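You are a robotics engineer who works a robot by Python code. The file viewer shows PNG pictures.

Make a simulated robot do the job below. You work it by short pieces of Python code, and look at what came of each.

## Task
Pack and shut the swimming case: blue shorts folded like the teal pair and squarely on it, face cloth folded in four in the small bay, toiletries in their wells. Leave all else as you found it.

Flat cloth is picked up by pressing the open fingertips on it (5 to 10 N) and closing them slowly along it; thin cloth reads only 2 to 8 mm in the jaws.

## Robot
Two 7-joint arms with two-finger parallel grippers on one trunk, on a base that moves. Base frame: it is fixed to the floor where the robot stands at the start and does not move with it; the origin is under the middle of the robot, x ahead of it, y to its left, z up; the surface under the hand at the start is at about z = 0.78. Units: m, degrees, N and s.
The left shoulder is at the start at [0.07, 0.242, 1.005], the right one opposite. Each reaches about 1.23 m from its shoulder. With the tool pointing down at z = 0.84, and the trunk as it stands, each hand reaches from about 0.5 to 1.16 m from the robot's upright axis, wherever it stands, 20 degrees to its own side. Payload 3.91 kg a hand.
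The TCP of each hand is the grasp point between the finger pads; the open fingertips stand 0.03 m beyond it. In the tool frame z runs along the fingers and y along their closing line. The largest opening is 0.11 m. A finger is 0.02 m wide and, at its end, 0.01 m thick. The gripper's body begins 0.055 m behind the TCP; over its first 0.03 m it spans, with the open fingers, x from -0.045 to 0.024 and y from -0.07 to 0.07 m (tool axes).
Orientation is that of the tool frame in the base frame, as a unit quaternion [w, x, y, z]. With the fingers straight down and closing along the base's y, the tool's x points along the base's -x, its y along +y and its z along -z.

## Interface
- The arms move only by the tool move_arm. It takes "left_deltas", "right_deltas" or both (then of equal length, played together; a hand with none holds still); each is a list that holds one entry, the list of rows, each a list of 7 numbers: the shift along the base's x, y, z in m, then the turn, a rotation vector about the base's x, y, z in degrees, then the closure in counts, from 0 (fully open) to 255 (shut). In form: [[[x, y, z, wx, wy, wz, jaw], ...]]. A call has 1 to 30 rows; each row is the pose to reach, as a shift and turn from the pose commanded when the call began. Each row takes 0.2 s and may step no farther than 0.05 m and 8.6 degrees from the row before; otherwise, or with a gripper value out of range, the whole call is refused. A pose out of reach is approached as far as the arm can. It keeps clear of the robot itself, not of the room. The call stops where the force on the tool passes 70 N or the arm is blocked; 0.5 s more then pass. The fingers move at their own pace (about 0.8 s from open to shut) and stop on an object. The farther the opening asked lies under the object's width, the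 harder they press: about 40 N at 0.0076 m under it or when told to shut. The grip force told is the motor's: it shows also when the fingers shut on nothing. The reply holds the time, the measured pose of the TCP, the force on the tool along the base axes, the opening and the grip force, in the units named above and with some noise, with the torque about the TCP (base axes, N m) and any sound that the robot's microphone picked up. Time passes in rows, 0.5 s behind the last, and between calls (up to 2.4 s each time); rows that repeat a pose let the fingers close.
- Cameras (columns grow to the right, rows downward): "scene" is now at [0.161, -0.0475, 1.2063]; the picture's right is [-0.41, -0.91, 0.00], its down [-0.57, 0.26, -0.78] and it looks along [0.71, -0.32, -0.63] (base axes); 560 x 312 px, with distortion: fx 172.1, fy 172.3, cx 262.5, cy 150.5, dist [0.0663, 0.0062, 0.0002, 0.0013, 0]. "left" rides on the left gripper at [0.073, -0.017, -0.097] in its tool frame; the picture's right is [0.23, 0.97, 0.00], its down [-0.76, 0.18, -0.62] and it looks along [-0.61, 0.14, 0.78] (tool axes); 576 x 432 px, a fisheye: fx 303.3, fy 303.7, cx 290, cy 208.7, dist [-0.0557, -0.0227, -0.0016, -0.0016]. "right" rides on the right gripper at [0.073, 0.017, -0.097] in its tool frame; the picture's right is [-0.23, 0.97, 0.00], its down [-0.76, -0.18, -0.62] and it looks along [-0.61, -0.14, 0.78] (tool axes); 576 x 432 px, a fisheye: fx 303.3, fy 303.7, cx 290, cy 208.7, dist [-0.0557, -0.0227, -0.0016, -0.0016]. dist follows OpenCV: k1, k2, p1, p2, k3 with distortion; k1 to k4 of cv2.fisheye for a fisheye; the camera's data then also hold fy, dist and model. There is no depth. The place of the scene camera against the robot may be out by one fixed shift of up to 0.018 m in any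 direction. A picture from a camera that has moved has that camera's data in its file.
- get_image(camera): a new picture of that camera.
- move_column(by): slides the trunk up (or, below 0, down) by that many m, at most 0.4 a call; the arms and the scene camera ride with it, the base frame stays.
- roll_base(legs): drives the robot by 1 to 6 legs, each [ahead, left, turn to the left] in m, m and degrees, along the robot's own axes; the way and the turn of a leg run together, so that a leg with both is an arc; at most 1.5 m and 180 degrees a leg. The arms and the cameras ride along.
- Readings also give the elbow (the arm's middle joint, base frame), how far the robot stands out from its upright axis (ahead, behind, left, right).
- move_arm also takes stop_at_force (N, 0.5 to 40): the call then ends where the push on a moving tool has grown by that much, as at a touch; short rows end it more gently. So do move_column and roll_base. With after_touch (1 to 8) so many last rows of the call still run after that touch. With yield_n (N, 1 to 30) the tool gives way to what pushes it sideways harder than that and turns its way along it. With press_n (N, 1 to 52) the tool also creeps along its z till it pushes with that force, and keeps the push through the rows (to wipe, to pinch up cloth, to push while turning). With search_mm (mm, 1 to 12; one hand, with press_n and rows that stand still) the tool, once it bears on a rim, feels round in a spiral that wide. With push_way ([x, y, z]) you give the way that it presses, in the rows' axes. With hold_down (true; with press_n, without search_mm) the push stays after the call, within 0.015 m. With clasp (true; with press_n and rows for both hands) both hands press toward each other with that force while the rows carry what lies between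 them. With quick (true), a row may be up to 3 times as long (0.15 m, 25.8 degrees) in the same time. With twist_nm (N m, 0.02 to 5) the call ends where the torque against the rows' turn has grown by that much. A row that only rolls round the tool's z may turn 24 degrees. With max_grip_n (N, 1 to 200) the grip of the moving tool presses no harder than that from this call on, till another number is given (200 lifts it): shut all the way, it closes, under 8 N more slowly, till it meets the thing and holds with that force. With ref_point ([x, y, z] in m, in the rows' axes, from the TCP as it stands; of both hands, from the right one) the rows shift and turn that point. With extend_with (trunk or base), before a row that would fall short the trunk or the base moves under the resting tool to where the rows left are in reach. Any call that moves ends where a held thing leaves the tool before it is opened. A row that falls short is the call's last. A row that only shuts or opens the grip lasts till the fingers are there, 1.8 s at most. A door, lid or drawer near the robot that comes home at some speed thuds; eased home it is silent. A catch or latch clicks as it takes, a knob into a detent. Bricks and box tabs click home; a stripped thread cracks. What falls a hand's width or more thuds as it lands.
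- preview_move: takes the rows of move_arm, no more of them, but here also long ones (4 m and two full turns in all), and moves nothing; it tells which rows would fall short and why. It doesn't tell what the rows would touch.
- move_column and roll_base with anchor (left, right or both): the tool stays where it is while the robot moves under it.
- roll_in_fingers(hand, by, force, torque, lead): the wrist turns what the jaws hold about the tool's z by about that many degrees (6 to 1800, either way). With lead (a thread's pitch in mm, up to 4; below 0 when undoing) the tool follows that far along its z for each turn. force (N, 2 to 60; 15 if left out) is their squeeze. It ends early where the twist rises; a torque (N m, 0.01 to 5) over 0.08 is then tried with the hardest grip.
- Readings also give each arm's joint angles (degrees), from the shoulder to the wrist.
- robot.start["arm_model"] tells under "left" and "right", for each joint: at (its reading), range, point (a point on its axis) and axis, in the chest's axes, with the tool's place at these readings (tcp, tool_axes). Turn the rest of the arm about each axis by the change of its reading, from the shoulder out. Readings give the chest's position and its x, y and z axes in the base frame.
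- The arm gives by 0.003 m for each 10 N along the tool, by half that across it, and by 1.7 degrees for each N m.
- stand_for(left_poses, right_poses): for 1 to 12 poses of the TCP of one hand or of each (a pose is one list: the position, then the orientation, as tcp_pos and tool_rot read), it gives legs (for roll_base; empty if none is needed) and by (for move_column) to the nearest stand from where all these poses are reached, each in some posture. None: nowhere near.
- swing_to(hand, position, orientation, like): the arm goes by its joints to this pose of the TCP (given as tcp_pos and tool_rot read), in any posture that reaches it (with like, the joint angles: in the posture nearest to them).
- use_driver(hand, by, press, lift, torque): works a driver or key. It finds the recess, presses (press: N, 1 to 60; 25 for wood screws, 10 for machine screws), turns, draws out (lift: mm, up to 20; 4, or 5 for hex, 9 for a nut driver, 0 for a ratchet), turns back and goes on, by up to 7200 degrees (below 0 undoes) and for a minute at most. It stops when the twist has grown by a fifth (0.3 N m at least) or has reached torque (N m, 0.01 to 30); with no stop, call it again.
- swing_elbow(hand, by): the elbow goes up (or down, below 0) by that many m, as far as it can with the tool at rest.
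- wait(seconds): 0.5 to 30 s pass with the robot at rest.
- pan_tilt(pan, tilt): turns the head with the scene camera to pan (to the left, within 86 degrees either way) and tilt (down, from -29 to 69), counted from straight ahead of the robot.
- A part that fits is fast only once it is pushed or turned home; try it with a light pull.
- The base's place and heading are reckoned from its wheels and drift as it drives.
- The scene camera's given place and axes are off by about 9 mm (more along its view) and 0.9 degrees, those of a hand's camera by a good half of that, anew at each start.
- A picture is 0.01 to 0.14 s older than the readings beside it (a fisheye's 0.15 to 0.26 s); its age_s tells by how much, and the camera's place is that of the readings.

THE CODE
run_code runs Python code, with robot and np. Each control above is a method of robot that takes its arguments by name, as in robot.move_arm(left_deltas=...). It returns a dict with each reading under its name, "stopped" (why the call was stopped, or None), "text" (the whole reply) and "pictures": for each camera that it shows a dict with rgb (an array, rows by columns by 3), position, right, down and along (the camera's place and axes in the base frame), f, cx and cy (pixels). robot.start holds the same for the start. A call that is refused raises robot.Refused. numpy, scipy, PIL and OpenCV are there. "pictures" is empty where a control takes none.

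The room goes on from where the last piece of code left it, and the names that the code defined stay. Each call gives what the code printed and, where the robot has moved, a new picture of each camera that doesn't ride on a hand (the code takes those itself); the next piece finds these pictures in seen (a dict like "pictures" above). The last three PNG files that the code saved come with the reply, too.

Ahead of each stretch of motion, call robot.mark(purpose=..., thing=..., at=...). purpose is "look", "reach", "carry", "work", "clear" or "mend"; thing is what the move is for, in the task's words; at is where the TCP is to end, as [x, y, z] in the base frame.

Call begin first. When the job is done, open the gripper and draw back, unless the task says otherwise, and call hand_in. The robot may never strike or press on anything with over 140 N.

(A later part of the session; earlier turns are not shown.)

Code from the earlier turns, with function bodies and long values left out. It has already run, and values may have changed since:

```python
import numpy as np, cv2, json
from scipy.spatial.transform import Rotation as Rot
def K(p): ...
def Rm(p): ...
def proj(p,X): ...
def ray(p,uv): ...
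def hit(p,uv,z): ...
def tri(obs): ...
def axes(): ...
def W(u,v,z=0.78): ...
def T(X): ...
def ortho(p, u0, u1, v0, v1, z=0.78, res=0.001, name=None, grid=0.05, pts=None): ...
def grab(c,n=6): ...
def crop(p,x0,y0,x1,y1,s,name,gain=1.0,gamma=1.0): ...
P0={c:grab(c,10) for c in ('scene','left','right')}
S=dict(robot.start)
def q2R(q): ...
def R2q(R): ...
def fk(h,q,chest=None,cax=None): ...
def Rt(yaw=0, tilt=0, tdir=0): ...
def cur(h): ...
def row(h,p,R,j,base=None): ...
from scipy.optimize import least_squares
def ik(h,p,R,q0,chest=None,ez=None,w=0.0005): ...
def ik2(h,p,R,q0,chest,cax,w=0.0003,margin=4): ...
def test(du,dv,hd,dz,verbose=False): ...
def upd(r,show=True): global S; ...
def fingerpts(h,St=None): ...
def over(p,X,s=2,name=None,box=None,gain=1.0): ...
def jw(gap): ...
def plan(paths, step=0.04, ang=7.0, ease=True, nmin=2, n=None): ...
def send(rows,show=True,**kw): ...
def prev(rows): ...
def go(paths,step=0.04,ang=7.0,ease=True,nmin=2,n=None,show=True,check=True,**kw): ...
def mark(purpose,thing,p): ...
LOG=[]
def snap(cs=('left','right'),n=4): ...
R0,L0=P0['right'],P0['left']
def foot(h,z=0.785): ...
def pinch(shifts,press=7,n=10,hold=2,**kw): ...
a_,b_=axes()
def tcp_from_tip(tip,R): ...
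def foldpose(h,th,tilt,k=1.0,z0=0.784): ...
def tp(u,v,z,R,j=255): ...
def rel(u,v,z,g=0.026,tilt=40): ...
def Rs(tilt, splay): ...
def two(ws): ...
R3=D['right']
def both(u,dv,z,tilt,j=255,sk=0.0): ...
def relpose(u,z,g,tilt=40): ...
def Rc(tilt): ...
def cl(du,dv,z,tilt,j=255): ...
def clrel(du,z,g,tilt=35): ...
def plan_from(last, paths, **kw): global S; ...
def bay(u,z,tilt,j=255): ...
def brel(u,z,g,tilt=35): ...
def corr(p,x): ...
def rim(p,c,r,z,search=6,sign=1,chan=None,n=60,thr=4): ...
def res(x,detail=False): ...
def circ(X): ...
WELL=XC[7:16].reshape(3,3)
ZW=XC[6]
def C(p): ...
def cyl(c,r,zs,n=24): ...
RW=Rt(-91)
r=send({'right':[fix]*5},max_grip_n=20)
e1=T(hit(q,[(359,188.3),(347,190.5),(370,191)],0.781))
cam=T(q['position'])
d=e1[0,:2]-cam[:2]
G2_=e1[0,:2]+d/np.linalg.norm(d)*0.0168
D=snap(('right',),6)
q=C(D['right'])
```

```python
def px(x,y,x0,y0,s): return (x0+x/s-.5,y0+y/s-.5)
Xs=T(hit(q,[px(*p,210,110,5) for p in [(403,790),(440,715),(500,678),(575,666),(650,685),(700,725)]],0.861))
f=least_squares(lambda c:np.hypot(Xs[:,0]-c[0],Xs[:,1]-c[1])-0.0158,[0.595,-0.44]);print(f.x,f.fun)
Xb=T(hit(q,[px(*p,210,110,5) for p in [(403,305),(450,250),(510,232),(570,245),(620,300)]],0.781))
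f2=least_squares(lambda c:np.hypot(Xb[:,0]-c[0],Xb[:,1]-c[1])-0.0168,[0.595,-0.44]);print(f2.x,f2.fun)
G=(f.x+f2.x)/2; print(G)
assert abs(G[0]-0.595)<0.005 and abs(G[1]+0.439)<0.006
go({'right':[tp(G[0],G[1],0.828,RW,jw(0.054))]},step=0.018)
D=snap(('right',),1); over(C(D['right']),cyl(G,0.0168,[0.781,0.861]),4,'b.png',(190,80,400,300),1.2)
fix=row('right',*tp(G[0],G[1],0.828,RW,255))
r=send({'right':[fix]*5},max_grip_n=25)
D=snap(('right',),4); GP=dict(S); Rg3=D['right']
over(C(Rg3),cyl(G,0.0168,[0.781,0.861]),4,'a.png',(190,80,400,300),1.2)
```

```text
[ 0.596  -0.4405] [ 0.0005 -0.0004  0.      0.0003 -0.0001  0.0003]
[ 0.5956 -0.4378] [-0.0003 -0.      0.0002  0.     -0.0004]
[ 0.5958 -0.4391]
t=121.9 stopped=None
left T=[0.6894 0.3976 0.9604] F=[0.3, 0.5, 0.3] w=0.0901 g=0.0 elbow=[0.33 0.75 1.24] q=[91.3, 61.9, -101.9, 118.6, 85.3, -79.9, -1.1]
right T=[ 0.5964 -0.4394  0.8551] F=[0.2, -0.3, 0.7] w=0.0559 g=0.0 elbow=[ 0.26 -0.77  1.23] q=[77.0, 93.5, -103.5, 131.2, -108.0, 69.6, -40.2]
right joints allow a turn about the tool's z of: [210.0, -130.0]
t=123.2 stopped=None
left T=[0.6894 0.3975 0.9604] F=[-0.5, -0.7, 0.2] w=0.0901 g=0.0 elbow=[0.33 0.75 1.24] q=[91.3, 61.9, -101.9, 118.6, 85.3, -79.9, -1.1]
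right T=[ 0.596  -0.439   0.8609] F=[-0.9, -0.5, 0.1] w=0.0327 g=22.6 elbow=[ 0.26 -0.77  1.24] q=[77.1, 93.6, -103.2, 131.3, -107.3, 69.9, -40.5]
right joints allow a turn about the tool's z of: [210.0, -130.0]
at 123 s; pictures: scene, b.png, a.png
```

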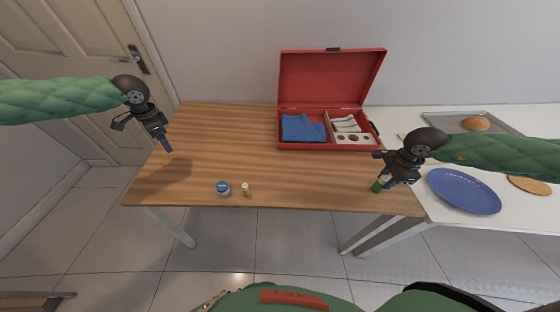

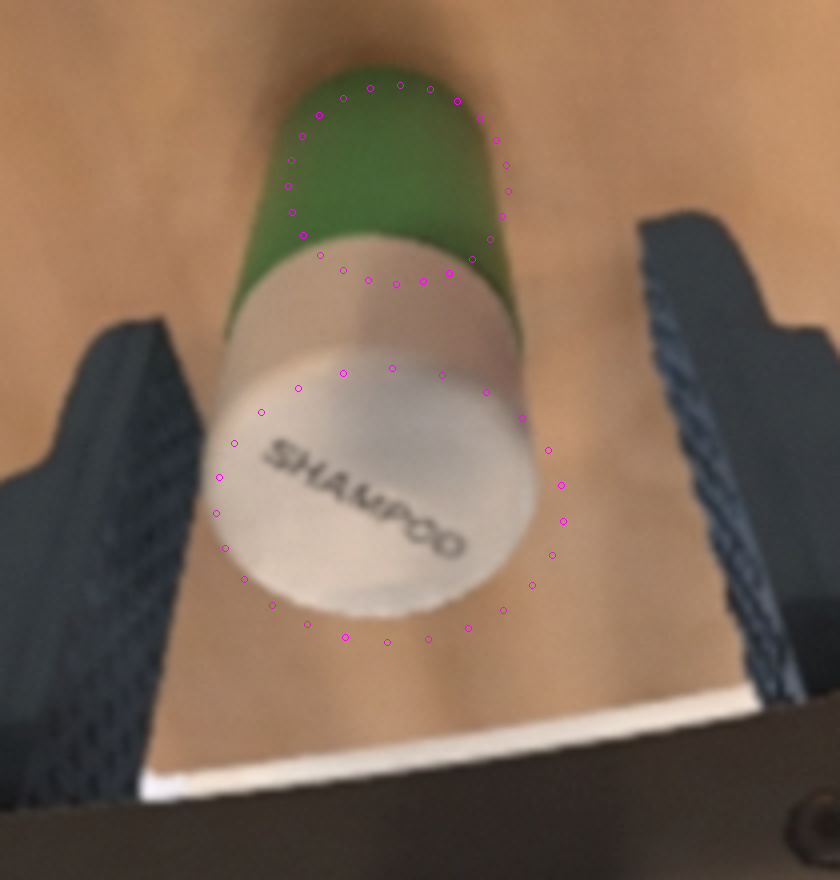

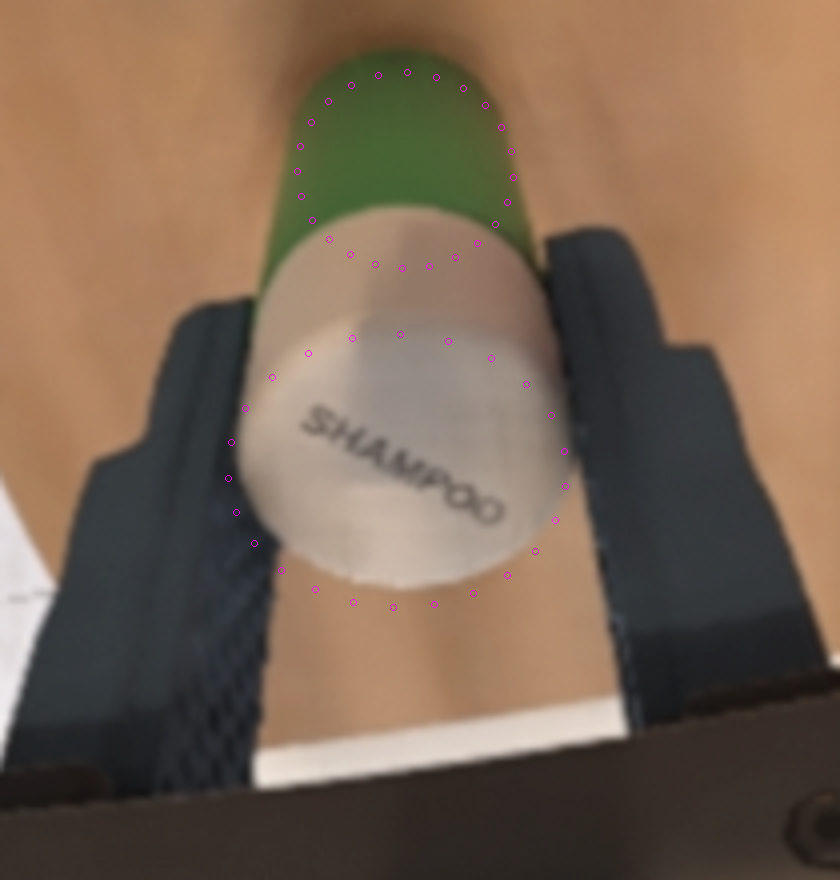

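```python
# mount of the right camera in the tool frame, from earlier still readings
ms=[]
for d in [dict(right=P0['right'],S=robot.start),LOG[0]]:
    St=d['S']; Rq=q2R(St['right_tool_rot']); ms.append((Rq.inv().apply(d['right']['position']-np.array(St['right_tcp_pos'])),Rq.inv().as_matrix()@Rm(d['right']).T))
print(ms)
MO=np.mean([m[0] for m in ms],0); MR=Rot.from_matrix([m[1] for m in ms]).mean()
def grab(c,n=6):
    ps=[robot.get_image(camera=c)['pictures'][c] for _ in range(n)]
    p=dict(ps[-1]); p['rgb']=np.mean([q['rgb'].astype(np.float32) for q in ps],0).round().astype(np.uint8)
    for k in('position','right','down','along'): p[k]=np.mean([q[k] for q in ps],0)
    p['spread']=np.std([q['position'] for q in ps],0); return p
def toolpose(p):
    R=Rot.from_matrix(Rm(p).T)*MR.inv(); return p['position']-R.apply(MO),R
def still(n=6):
    for _ in range(3): robot.get_image(camera='right')
    p=grab('right',n); tp_,R=toolpose(p); S['right_tcp_pos']=tp_; S['right_tool_rot']=R2q(R); return p
p=still(); print(T(cur('right')[0]),p['spread'],np.degrees((cur('right')[1]*RW.inv()).as_rotvec()))
over(C(p),cyl(G,0.0168,[0.781,0.861]),6,'a.png',(235,80,350,240),1.3); Rg5=p
```

```text
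[(array([ 0.0745,  0.0155, -0.0962]), array([[-0.2271, -0.7599, -0.609 ],
       [ 0.9739, -0.1788, -0.1401],
       [-0.0024, -0.6249,  0.7807]])), (array([ 0.074 ,  0.0161, -0.097 ]), array([[-0.2291, -0.761 , -0.607 ],
       [ 0.9734, -0.1783, -0.1438],
       [ 0.0012, -0.6238,  0.7816]]))]
[ 0.5971 -0.4411  0.8612] [0. 0. 0.] [0.2966 0.0358 0.1763]
at 123 s; pictures: a.png
```

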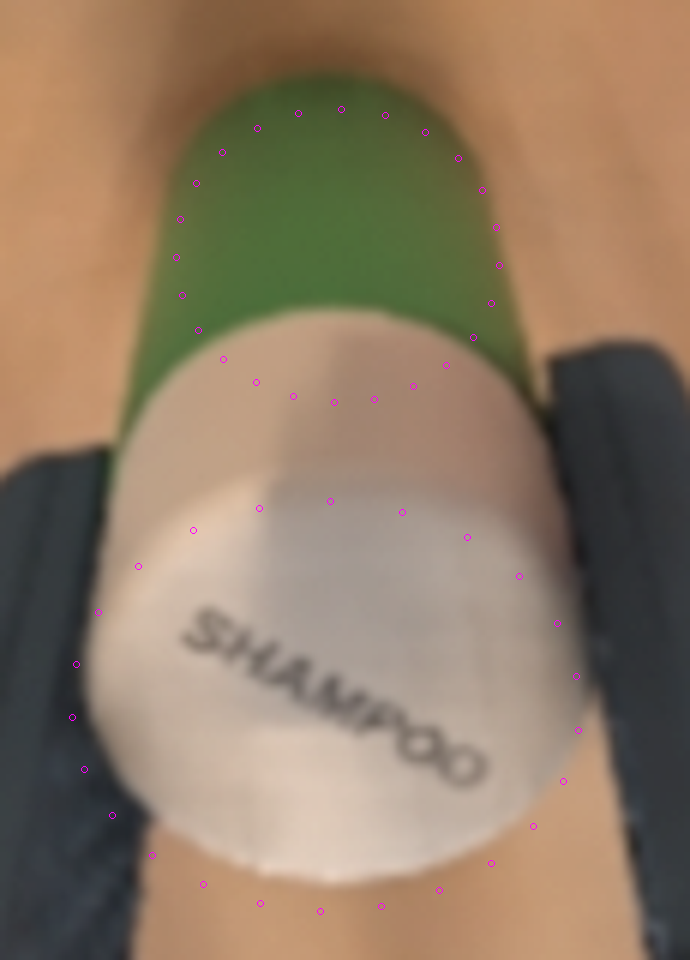

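```python
q=C(Rg5)
Xb=T(hit(q,[px(*p,235,80,6) for p in [(177,165),(215,112),(270,80),(330,72),(400,85),(450,122),(478,165)]],0.781))
f2=least_squares(lambda c:np.hypot(Xb[:,0]-c[0],Xb[:,1]-c[1])-0.0168,[0.595,-0.44]);print(f2.x,f2.fun)
print('top',T(hit(q,[px(335,695,235,80,6)],0.863)))
def incam(p,X): return Rm(p)@(X-p['position'])
def outcam(p,x): return p['position']+x@Rm(p)
BASE=incam(q,W(*f2.x,0.781)); 
pT,RT_=cur('right'); OFF=RT_.inv().apply(W(*f2.x,0.781)-pT); print('base in tool',OFF)
def put(w,z,j=255,R=None):
    R=RW if R is None else R
    return (W(WELL[w,0],WELL[w,1],z)-R.apply(OFF),R,j)
mark('carry','toiletries: green bottle',put(0,0.787)[0])
pa=put(0,0.86)[0]
go({'right':[(pT+[0,0,0.05],RW,255),(pT*0.55+pa*0.45+[0,0,0.055],RW,255),put(0,0.862),put(0,0.824)]},step=0.035)
r=upd(robot.wait(seconds=0.5),False)
p=grab('right',4); Rw1=p; q=C(p)
bb=T(outcam(q,BASE)); print('base',bb,'well',WELL[0])
over(q,np.r_[cyl(WELL[0],WELL[0,2],[ZW],36),cyl(WELL[1],WELL[1,2],[ZW],36)],5,'a.png',(200,40,400,260),1.2)
```

```text
[ 0.5958 -0.4349] [-0.0001 -0.      0.0001 -0.0001  0.0002 -0.     -0.0001]
top [[ 0.5973 -0.4356  0.863 ]]
base in tool [ 0.0059 -0.0012  0.0802]
t=126.4 stopped=None
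left T=[0.6892 0.3978 0.9604] F=[0.2, -0.2, -0.5] w=0.0901 g=0.0 elbow=[0.33 0.74 1.24] q=[91.2, 62.1, -101.5, 119.0, 85.2, -80.2, -0.9]
right T=[ 0.858  -0.37    0.9035] F=[-0.1, 0.1, -1.7] w=0.0327 g=22.4 elbow=[ 0.48 -0.68  1.22] q=[87.2, 68.6, -102.0, 104.4, -95.3, 75.7, -44.1]
right joints allow a turn about the tool's z of: [210.0, -120.0]
base [ 0.8576 -0.3665  0.8235] well [ 0.8582 -0.3652  0.0179]
at 127 s; pictures: scene, a.png
```

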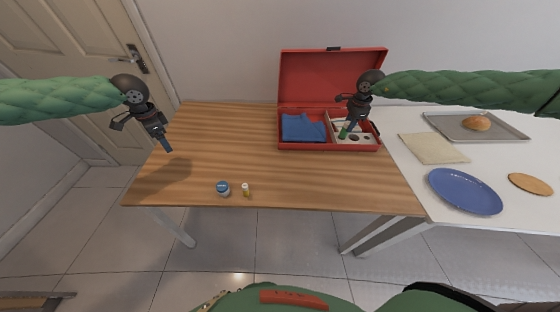

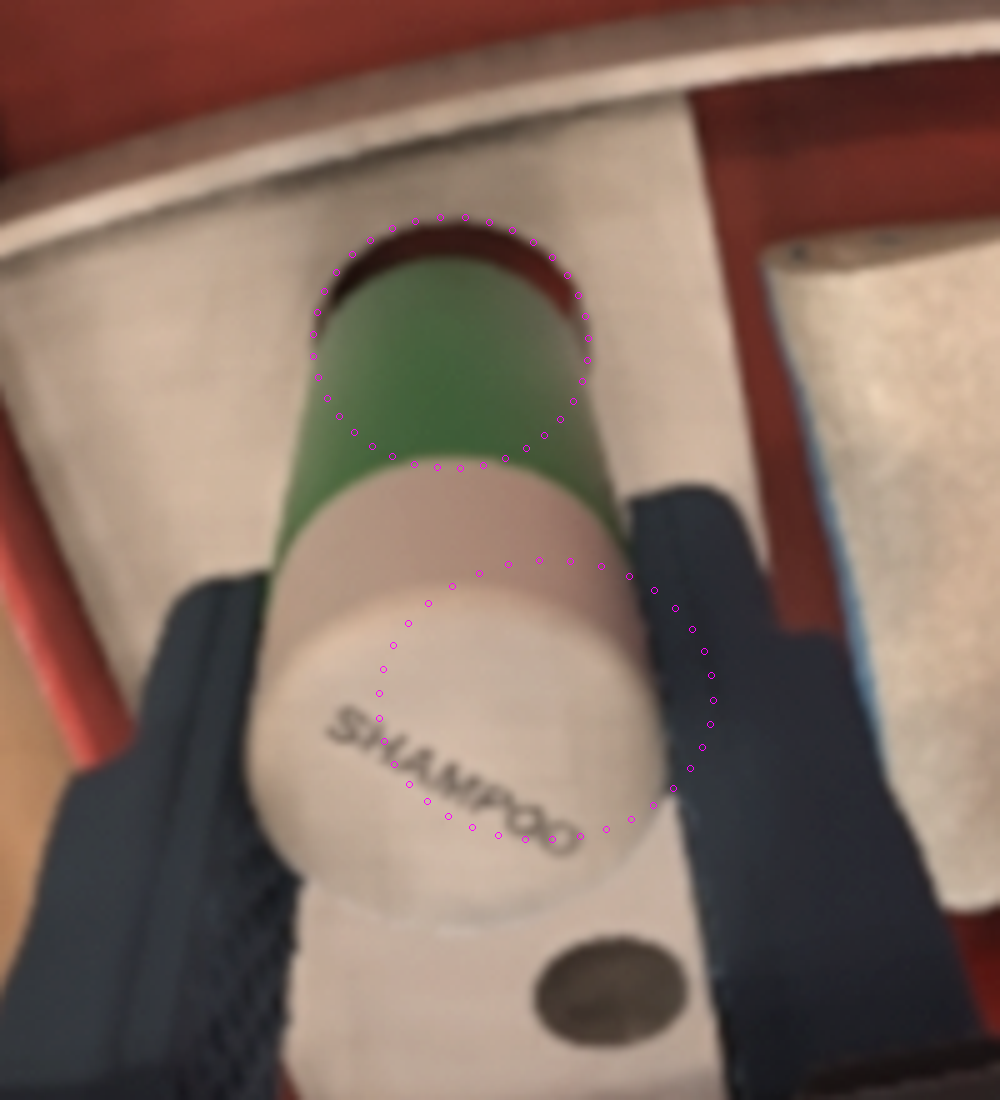

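```python
def rel_rows(steps,j): # steps: table-frame shifts from the commanded pose
    return [[float(x) for x in np.r_[a_*s_[0]+b_*s_[1]+np.array([0,0,s_[2]]),0,0,0]]+[j] for s_ in steps]
c=(0.0005,0.0009)
r=send({'right':rel_rows([(*c,-0.004),(*c,-0.012),(*c,-0.022),(*c,-0.032),(*c,-0.038),(*c,-0.042)],255)},stop_at_force=5)
p=grab('right',2); q=C(p); print('base',T(outcam(q,BASE)))
over(q,cyl(WELL[0],WELL[0,2],[ZW],36),5,'a.png',(200,40,400,260),1.2)
```

```text
t=129.4 stopped=stopped in row 6 (right hand): the force on the tool changed by as much as was asked; the commanded pose now lies on the row's line, as far along as the tool got
left T=[0.6895 0.3978 0.9601] F=[-0.9, -0.6, 0.2] w=0.0901 g=0.0 elbow=[0.33 0.74 1.24] q=[91.1, 62.1, -101.5, 119.0, 85.2, -80.1, -0.9]
right T=[ 0.8592 -0.3688  0.8644] F=[-0.3, 0.3, -0.2] w=0.0327 g=22.7 elbow=[ 0.49 -0.68  1.22] q=[85.1, 67.5, -103.6, 102.9, -96.6, 72.3, -44.1]
right joints allow a turn about the tool's z of: [210.0, -120.0]
stopped in row 6 (right hand): the force on the tool changed by as much as was asked; the commanded pose now lies on the row's line, as far along as the tool got
base [ 0.8591 -0.3646  0.7851]
at 129 s; pictures: scene, a.png
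```

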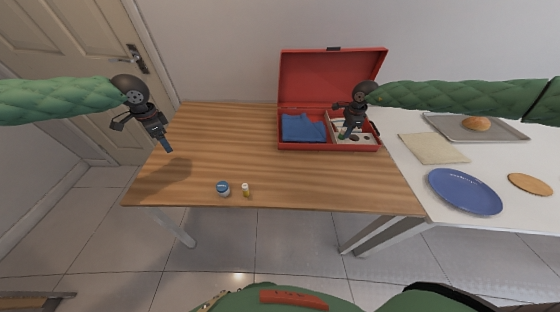

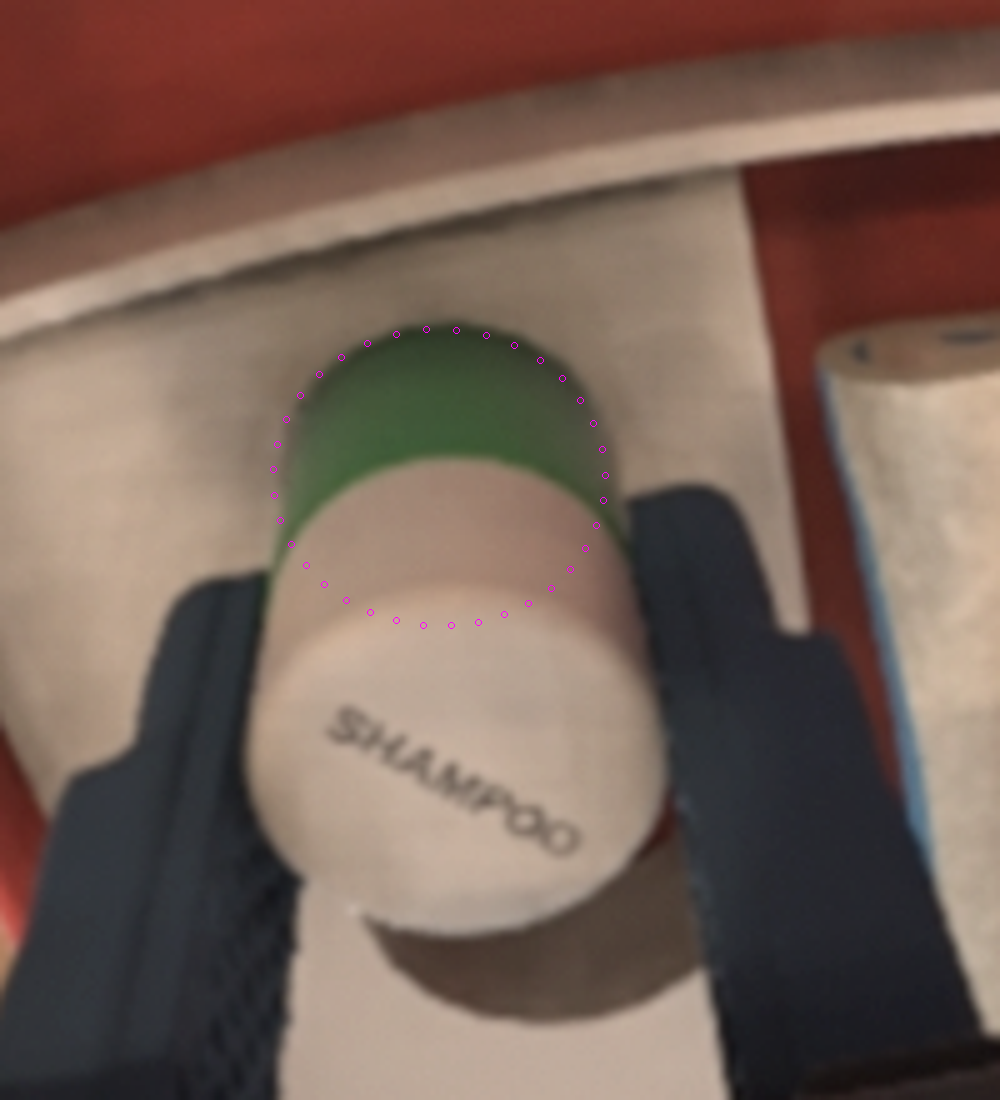

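```python
def let_go(g,then,step=0.04,up=0.05):
    p0,R0_=cur('right'); j=jw(g)
    r1=[[0,0,0,0,0,0,j]]*2+[[0,0,0.012,0,0,0,j],[0,0,up*0.7,0,0,0,j]]
    last=(p0+[0,0,up*0.7],R0_,j)
    r2=plan_from({'right':last},{'right':[(p0+[0,0,up+0.01]-a_*0.015,R0_,j)]+then},step=step)
    rows={'right':r1+r2['right']}; t=prev(rows); assert 'every row is in reach' in t and len(rows['right'])<=30,t
    return send(rows)
mark('clear','toiletries: green bottle',W(0.845,-0.369,0.925))
mark('reach','toiletries: sun bottle',W(0.553,0.083,0.858))
let_go(0.047,[tp(0.70,-0.15,0.915,RW,jw(0.055)),tp(0.556,0.08,0.885,RW,jw(0.06))])
D=snap(('right','scene'),4); Rs1=D['right']
over(D['right'],None,2,'a.png',gain=1.2); over(D['scene'],None,8,'c.png',(260,50,420,195),1.3)
```

```text
t=135.1 stopped=None
left T=[0.6892 0.4004 0.9591] F=[1.2, 0.8, 0.3] w=0.0901 g=0.1 elbow=[0.33 0.75 1.24] q=[91.0, 62.0, -101.6, 119.0, 85.0, -80.0, -0.7]
right T=[0.5549 0.0794 0.9145] F=[-0.6, 0.6, 0.4] w=0.0598 g=0.1 elbow=[ 0.69 -0.4   1.18] q=[83.2, 29.9, -101.3, 131.6, -104.7, 83.0, 22.0]
right joints allow a turn about the tool's z of: [160.0, -190.0]
at 135 s; pictures: scene, a.png, c.png
```

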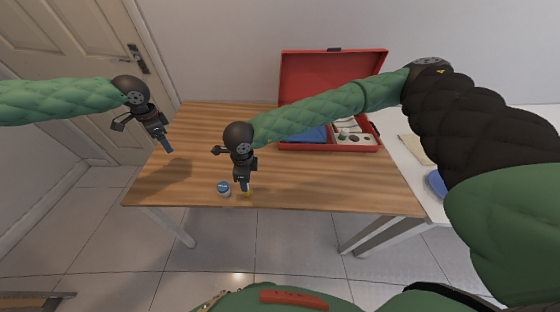

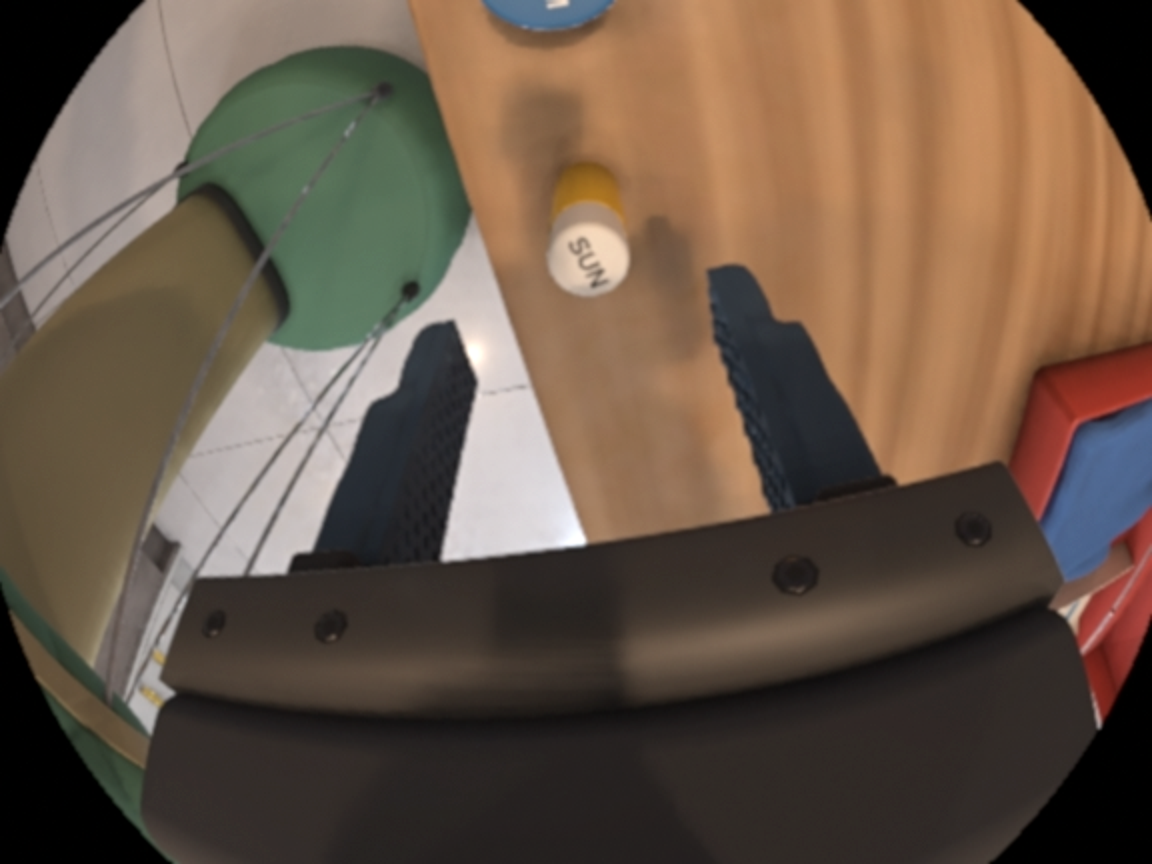

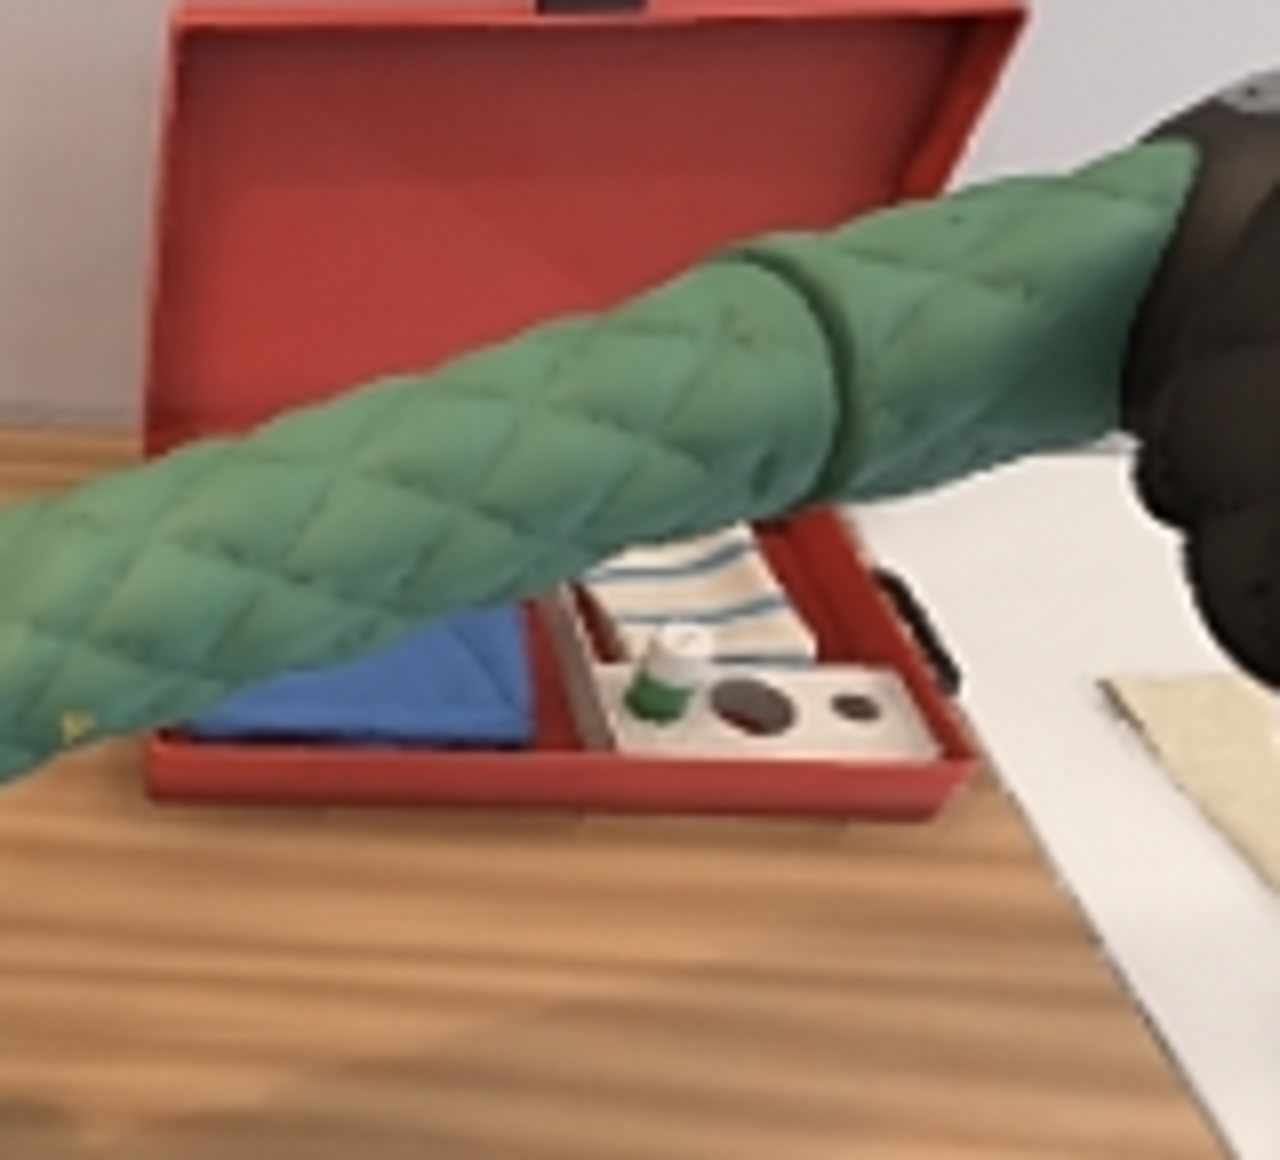

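```python
Rs1=grab('right',4); q=C(Rs1)
X,e=tri([(q,(294,130.3)),(C(R0),(511,52.5)),(C(R3),(66.5,131.5))]);SU=T(X);print('sun top',SU,e)
X,e=tri([(C(R0),(539.5,84)),(C(R3),(61.5,66.5))]);CR=T(X);print('cream top',CR,e)
print(T(hit(q,[(274,129),(314.5,129),(294,148)],SU[2]-0.002)),T(hit(q,[(292.5,81)],0.781)))
over(q,np.r_[cyl(SU,0.0122,[0.781,SU[2]-0.002]),cyl(CR,0.023,[CR[2]-0.002])],6,'a.png',(225,0,345,165),1.2)
```

```text
sun top [0.5563 0.0809 0.8461] [0.0023, 0.0025, 0.0041]
cream top [0.5617 0.1788 0.821 ] [0.0015, 0.0015]
[[0.5451 0.0813 0.8441]
 [0.5687 0.0758 0.8441]
 [0.5538 0.0659 0.8441]] [[0.5589 0.0925 0.781 ]]
at 135 s; pictures: a.png
```

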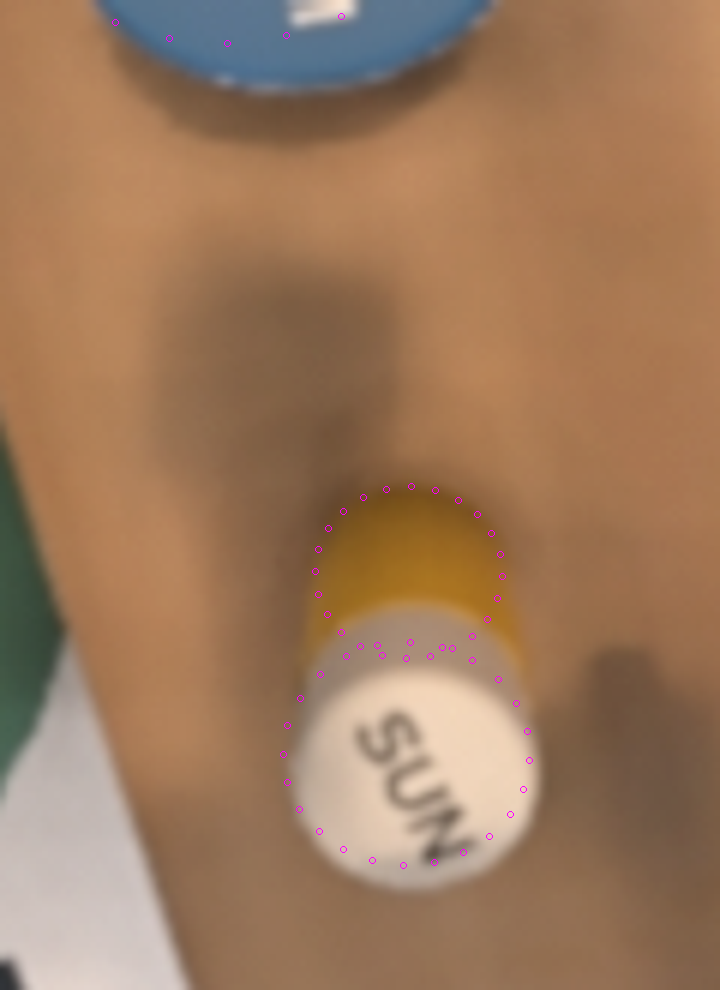

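```python
SU=np.array([0.5567,0.0805,0.851])
rows=plan({'right':[tp(SU[0],SU[1],0.855,RW,jw(0.05)),tp(SU[0],SU[1],0.822,RW,jw(0.044))]},step=0.022)
b=rows['right'][-1][:6]; rows['right']+=[rows['right'][-1]]+[b+[255]]*5
r=send(rows,max_grip_n=22)
p=grab('right',4); Rs2=p; q=C(p)
over(q,cyl(SU,0.012,[0.781,SU[2]-0.002]),6,'a.png',(235,80,350,240),1.3)
```

```text
t=138.3 stopped=None
left T=[0.6893 0.4005 0.9591] F=[-0.1, 0.1, -0.5] w=0.0901 g=0.1 elbow=[0.33 0.74 1.24] q=[91.2, 62.0, -101.5, 119.1, 85.2, -80.2, -0.7]
right T=[0.5558 0.0807 0.8526] F=[0.9, 0.3, -0.2] w=0.0237 g=19.1 elbow=[ 0.69 -0.39  1.14] q=[79.5, 29.3, -105.0, 128.9, -110.5, 80.5, 21.8]
right joints allow a turn about the tool's z of: [170.0, -200.0]
at 138 s; pictures: scene, a.png
```

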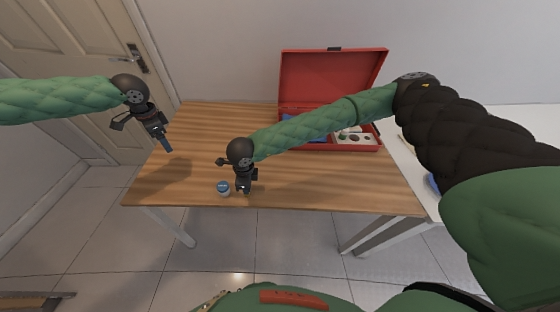

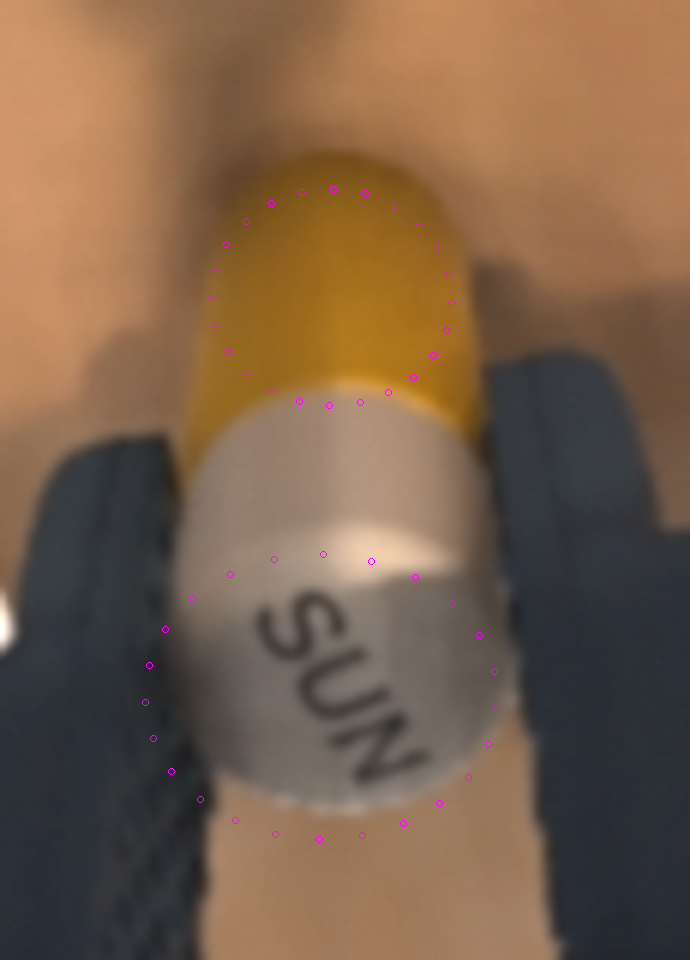

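```python
Xb=T(hit(q,[px(*p,235,80,6) for p in [(215,245),(245,190),(290,158),(340,149),(395,162),(440,200),(465,250)]],0.781))
f2=least_squares(lambda c:np.hypot(Xb[:,0]-c[0],Xb[:,1]-c[1])-0.0124,[0.556,0.08]);print(f2.x,f2.fun)
print('top',T(hit(q,[px(342,688,235,80,6)],0.851)))
BASE=incam(q,W(*f2.x,0.781))
pT,RT_=toolpose(Rs2); OFF=RT_.inv().apply(W(*f2.x,0.781)-pT); print('base in tool',OFF, T(pT))
OFF=OFF+[-0.0013,0,0]
mark('carry','toiletries: sun bottle',put(2,0.786)[0])
p0=cur('right')[0]
go({'right':[(p0+[0,0,0.05]+a_*0.004,RW,255),(W(0.66,-0.2,0.955),RW,255),(W(0.81,-0.465,0.95),RW,255),put(2,0.858),put(2,0.824)]},step=0.042)
r=upd(robot.wait(seconds=0.5),False)
p=grab('right',4); Rw2=p; q=C(p)
bb=T(outcam(q,BASE)); print('base',bb,'well',WELL[2])
over(q,np.r_[cyl(WELL[2],WELL[2,2],[ZW],36),cyl(WELL[1],WELL[1,2],[ZW],36)],5,'a.png',(190,0,390,220),1.2)
```

```text
[0.5583 0.084 ] [ 0.     -0.0001  0.0001  0.0001  0.     -0.0002  0.0001]
top [[0.5588 0.083  0.851 ]]
base in tool [ 0.0043 -0.0003  0.072 ] [0.5586 0.0797 0.853 ]
t=144.0 stopped=None
left T=[0.6902 0.398  0.9606] F=[0.3, 0.7, 0.0] w=0.0901 g=0.0 elbow=[0.33 0.75 1.24] q=[90.9, 62.1, -101.2, 118.9, 85.1, -80.3, -1.0]
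right T=[ 0.8581 -0.4872  0.8964] F=[0.7, -0.6, -0.7] w=0.0237 g=19.1 elbow=[ 0.42 -0.71  1.23] q=[87.1, 75.1, -102.6, 99.1, -93.5, 74.6, -56.3]
right joints allow a turn about the tool's z of: [220.0, -110.0]
base [ 0.8591 -0.4837  0.8249] well [ 0.8574 -0.4841  0.0133]
at 145 s; pictures: scene, a.png
```

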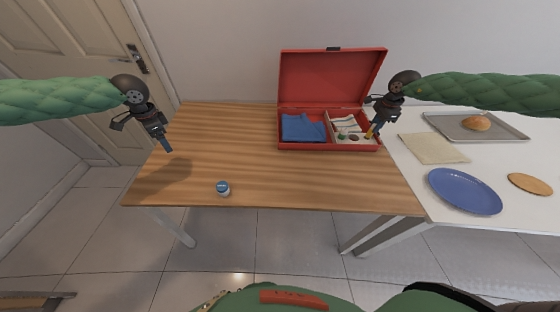

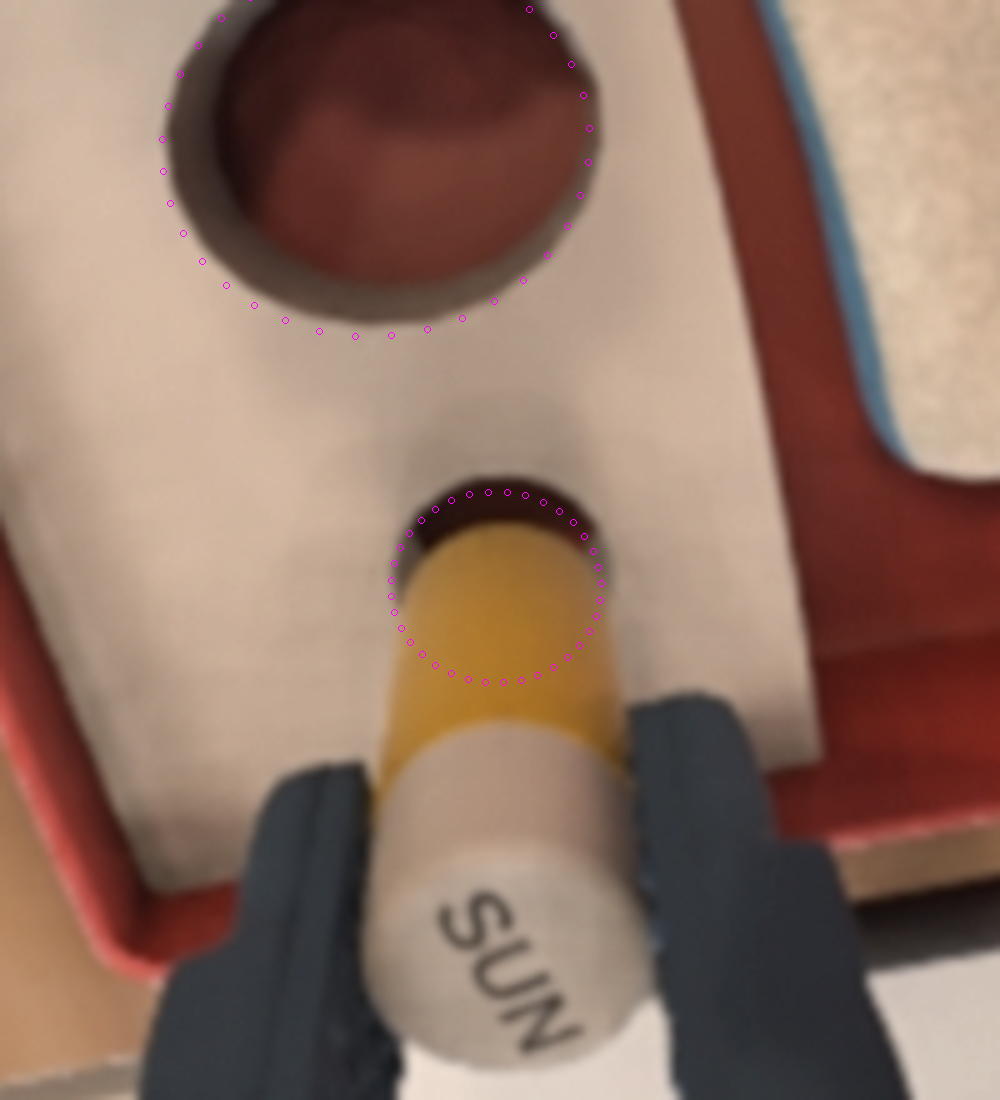

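```python
Xw=T(hit(q,[px(*p,190,0,5) for p in [(392,570),(410,520),(450,487),(505,476),(560,490),(598,527),(611,570)]],ZW))
fw=least_squares(lambda c:np.hypot(Xw[:,0]-c[0],Xw[:,1]-c[1])-0.0135,WELL[2,:2]);print(fw.x,fw.fun)
em=rim(q,WELL[1,:2],WELL[1,2],ZW,search=6); cm=circ(T(hit(q,em,ZW))); print('mid well shift',cm-WELL[1])
c=tuple(fw.x-bb[:2]); print(c); assert np.hypot(*c)<0.003
r=send({'right':rel_rows([(*c,-0.004),(*c,-0.012),(*c,-0.022),(*c,-0.032),(*c,-0.038),(*c,-0.043)],255)},stop_at_force=5)
p=grab('right',2); q=C(p); print('base',T(outcam(q,BASE)))
over(q,cyl(WELL[2],WELL[2,2],[ZW],36),5,'a.png',(200,40,400,260),1.2)
```

```text
[ 0.8586 -0.4822] [ 0.0003  0.0001 -0.     -0.0002  0.0001  0.0001  0.0002]
mid well shift [0.0013 0.0013 0.0002]
(np.float64(-0.00047065488894748597), np.float64(0.001477172833031004))
t=147.0 stopped=stopped in row 6 (right hand): the force on the tool changed by as much as was asked; the commanded pose now lies on the row's line, as far along as the tool got
left T=[0.6903 0.398  0.9605] F=[0.0, 0.2, 0.5] w=0.0901 g=0.1 elbow=[0.33 0.75 1.24] q=[90.8, 62.1, -101.2, 118.8, 85.0, -80.1, -1.0]
right T=[ 0.8577 -0.4855  0.8574] F=[0.2, -0.4, 1.2] w=0.0235 g=19.5 elbow=[ 0.43 -0.71  1.22] q=[84.8, 73.8, -104.2, 97.5, -94.3, 71.0, -56.2]
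right joints allow a turn about the tool's z of: [230.0, -110.0]
stopped in row 6 (right hand): the force on the tool changed by as much as was asked; the commanded pose now lies on the row's line, as far along as the tool got
base [ 0.8593 -0.4826  0.7862]
at 147 s; pictures: scene, a.png
```

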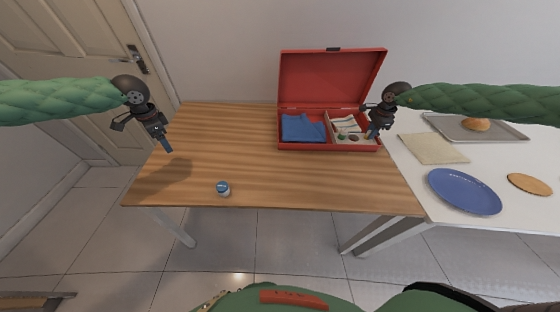

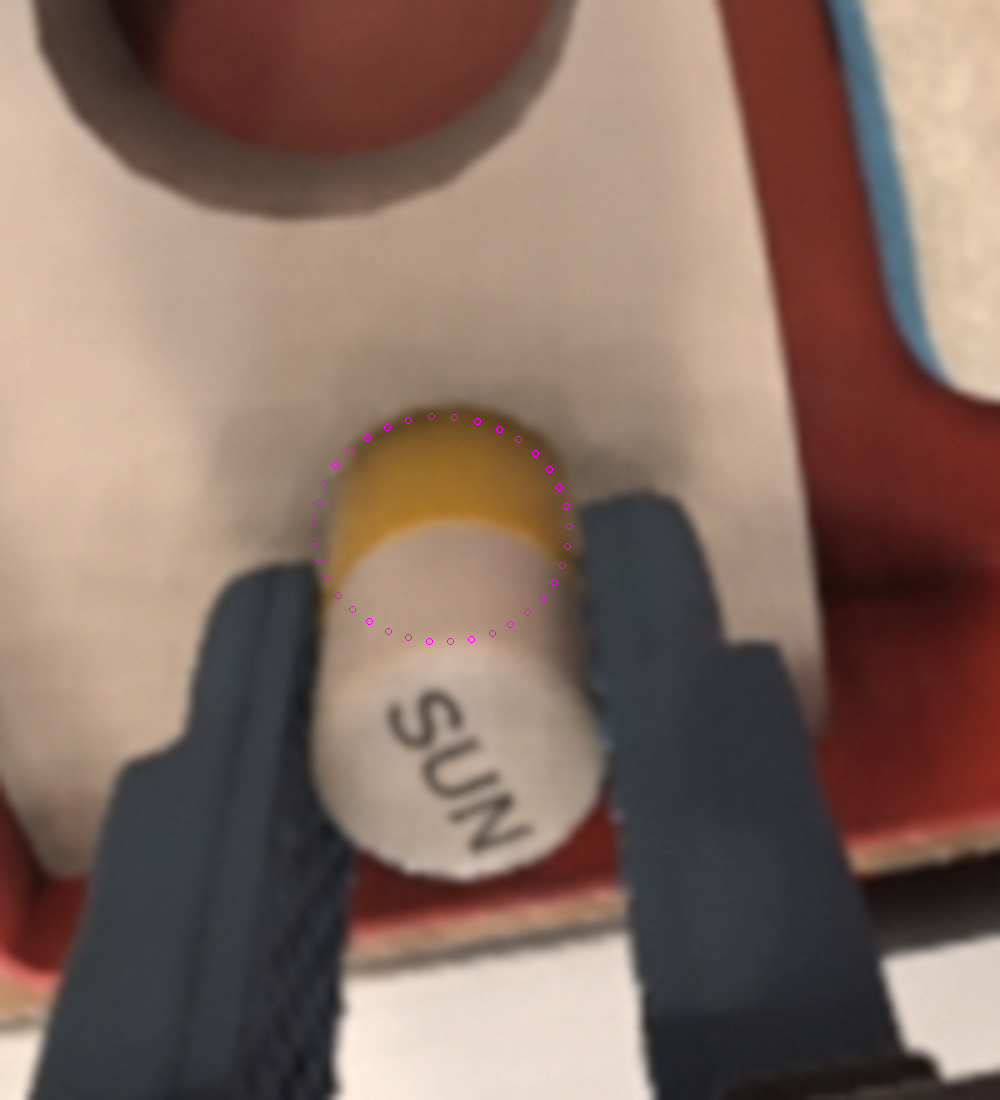

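```python
mark('clear','toiletries: sun bottle',W(0.843,-0.485,0.93))
mark('reach','toiletries: cream jar',W(0.565,0.175,0.84))
let_go(0.038,[tp(0.69,-0.15,0.91,RW,jw(0.06)),tp(0.567,0.172,0.86,RW,jw(0.078))],up=0.06,step=0.042)
D=snap(('right','scene'),4); Rc1=D['right']
over(D['right'],None,2,'a.png',gain=1.2); over(D['scene'],None,8,'c.png',(260,50,420,195),1.3)
over(D['right'],None,6,'b.png',(225,50,365,190),1.2)
```

```text
t=154.0 stopped=None
left T=[0.6898 0.4004 0.9595] F=[0.1, -0.4, 0.2] w=0.0901 g=0.0 elbow=[0.33 0.75 1.24] q=[90.9, 62.0, -101.2, 119.1, 85.0, -80.3, -0.6]
right T=[0.5657 0.1714 0.8888] F=[0.6, -0.1, 0.0] w=0.0783 g=0.0 elbow=[ 0.71 -0.3   1.15] q=[80.7, 19.7, -100.4, 122.1, -105.3, 83.6, 22.8]
right joints allow a turn about the tool's z of: [160.0, -190.0]
at 154 s; pictures: scene, a.png, c.png, b.png
```

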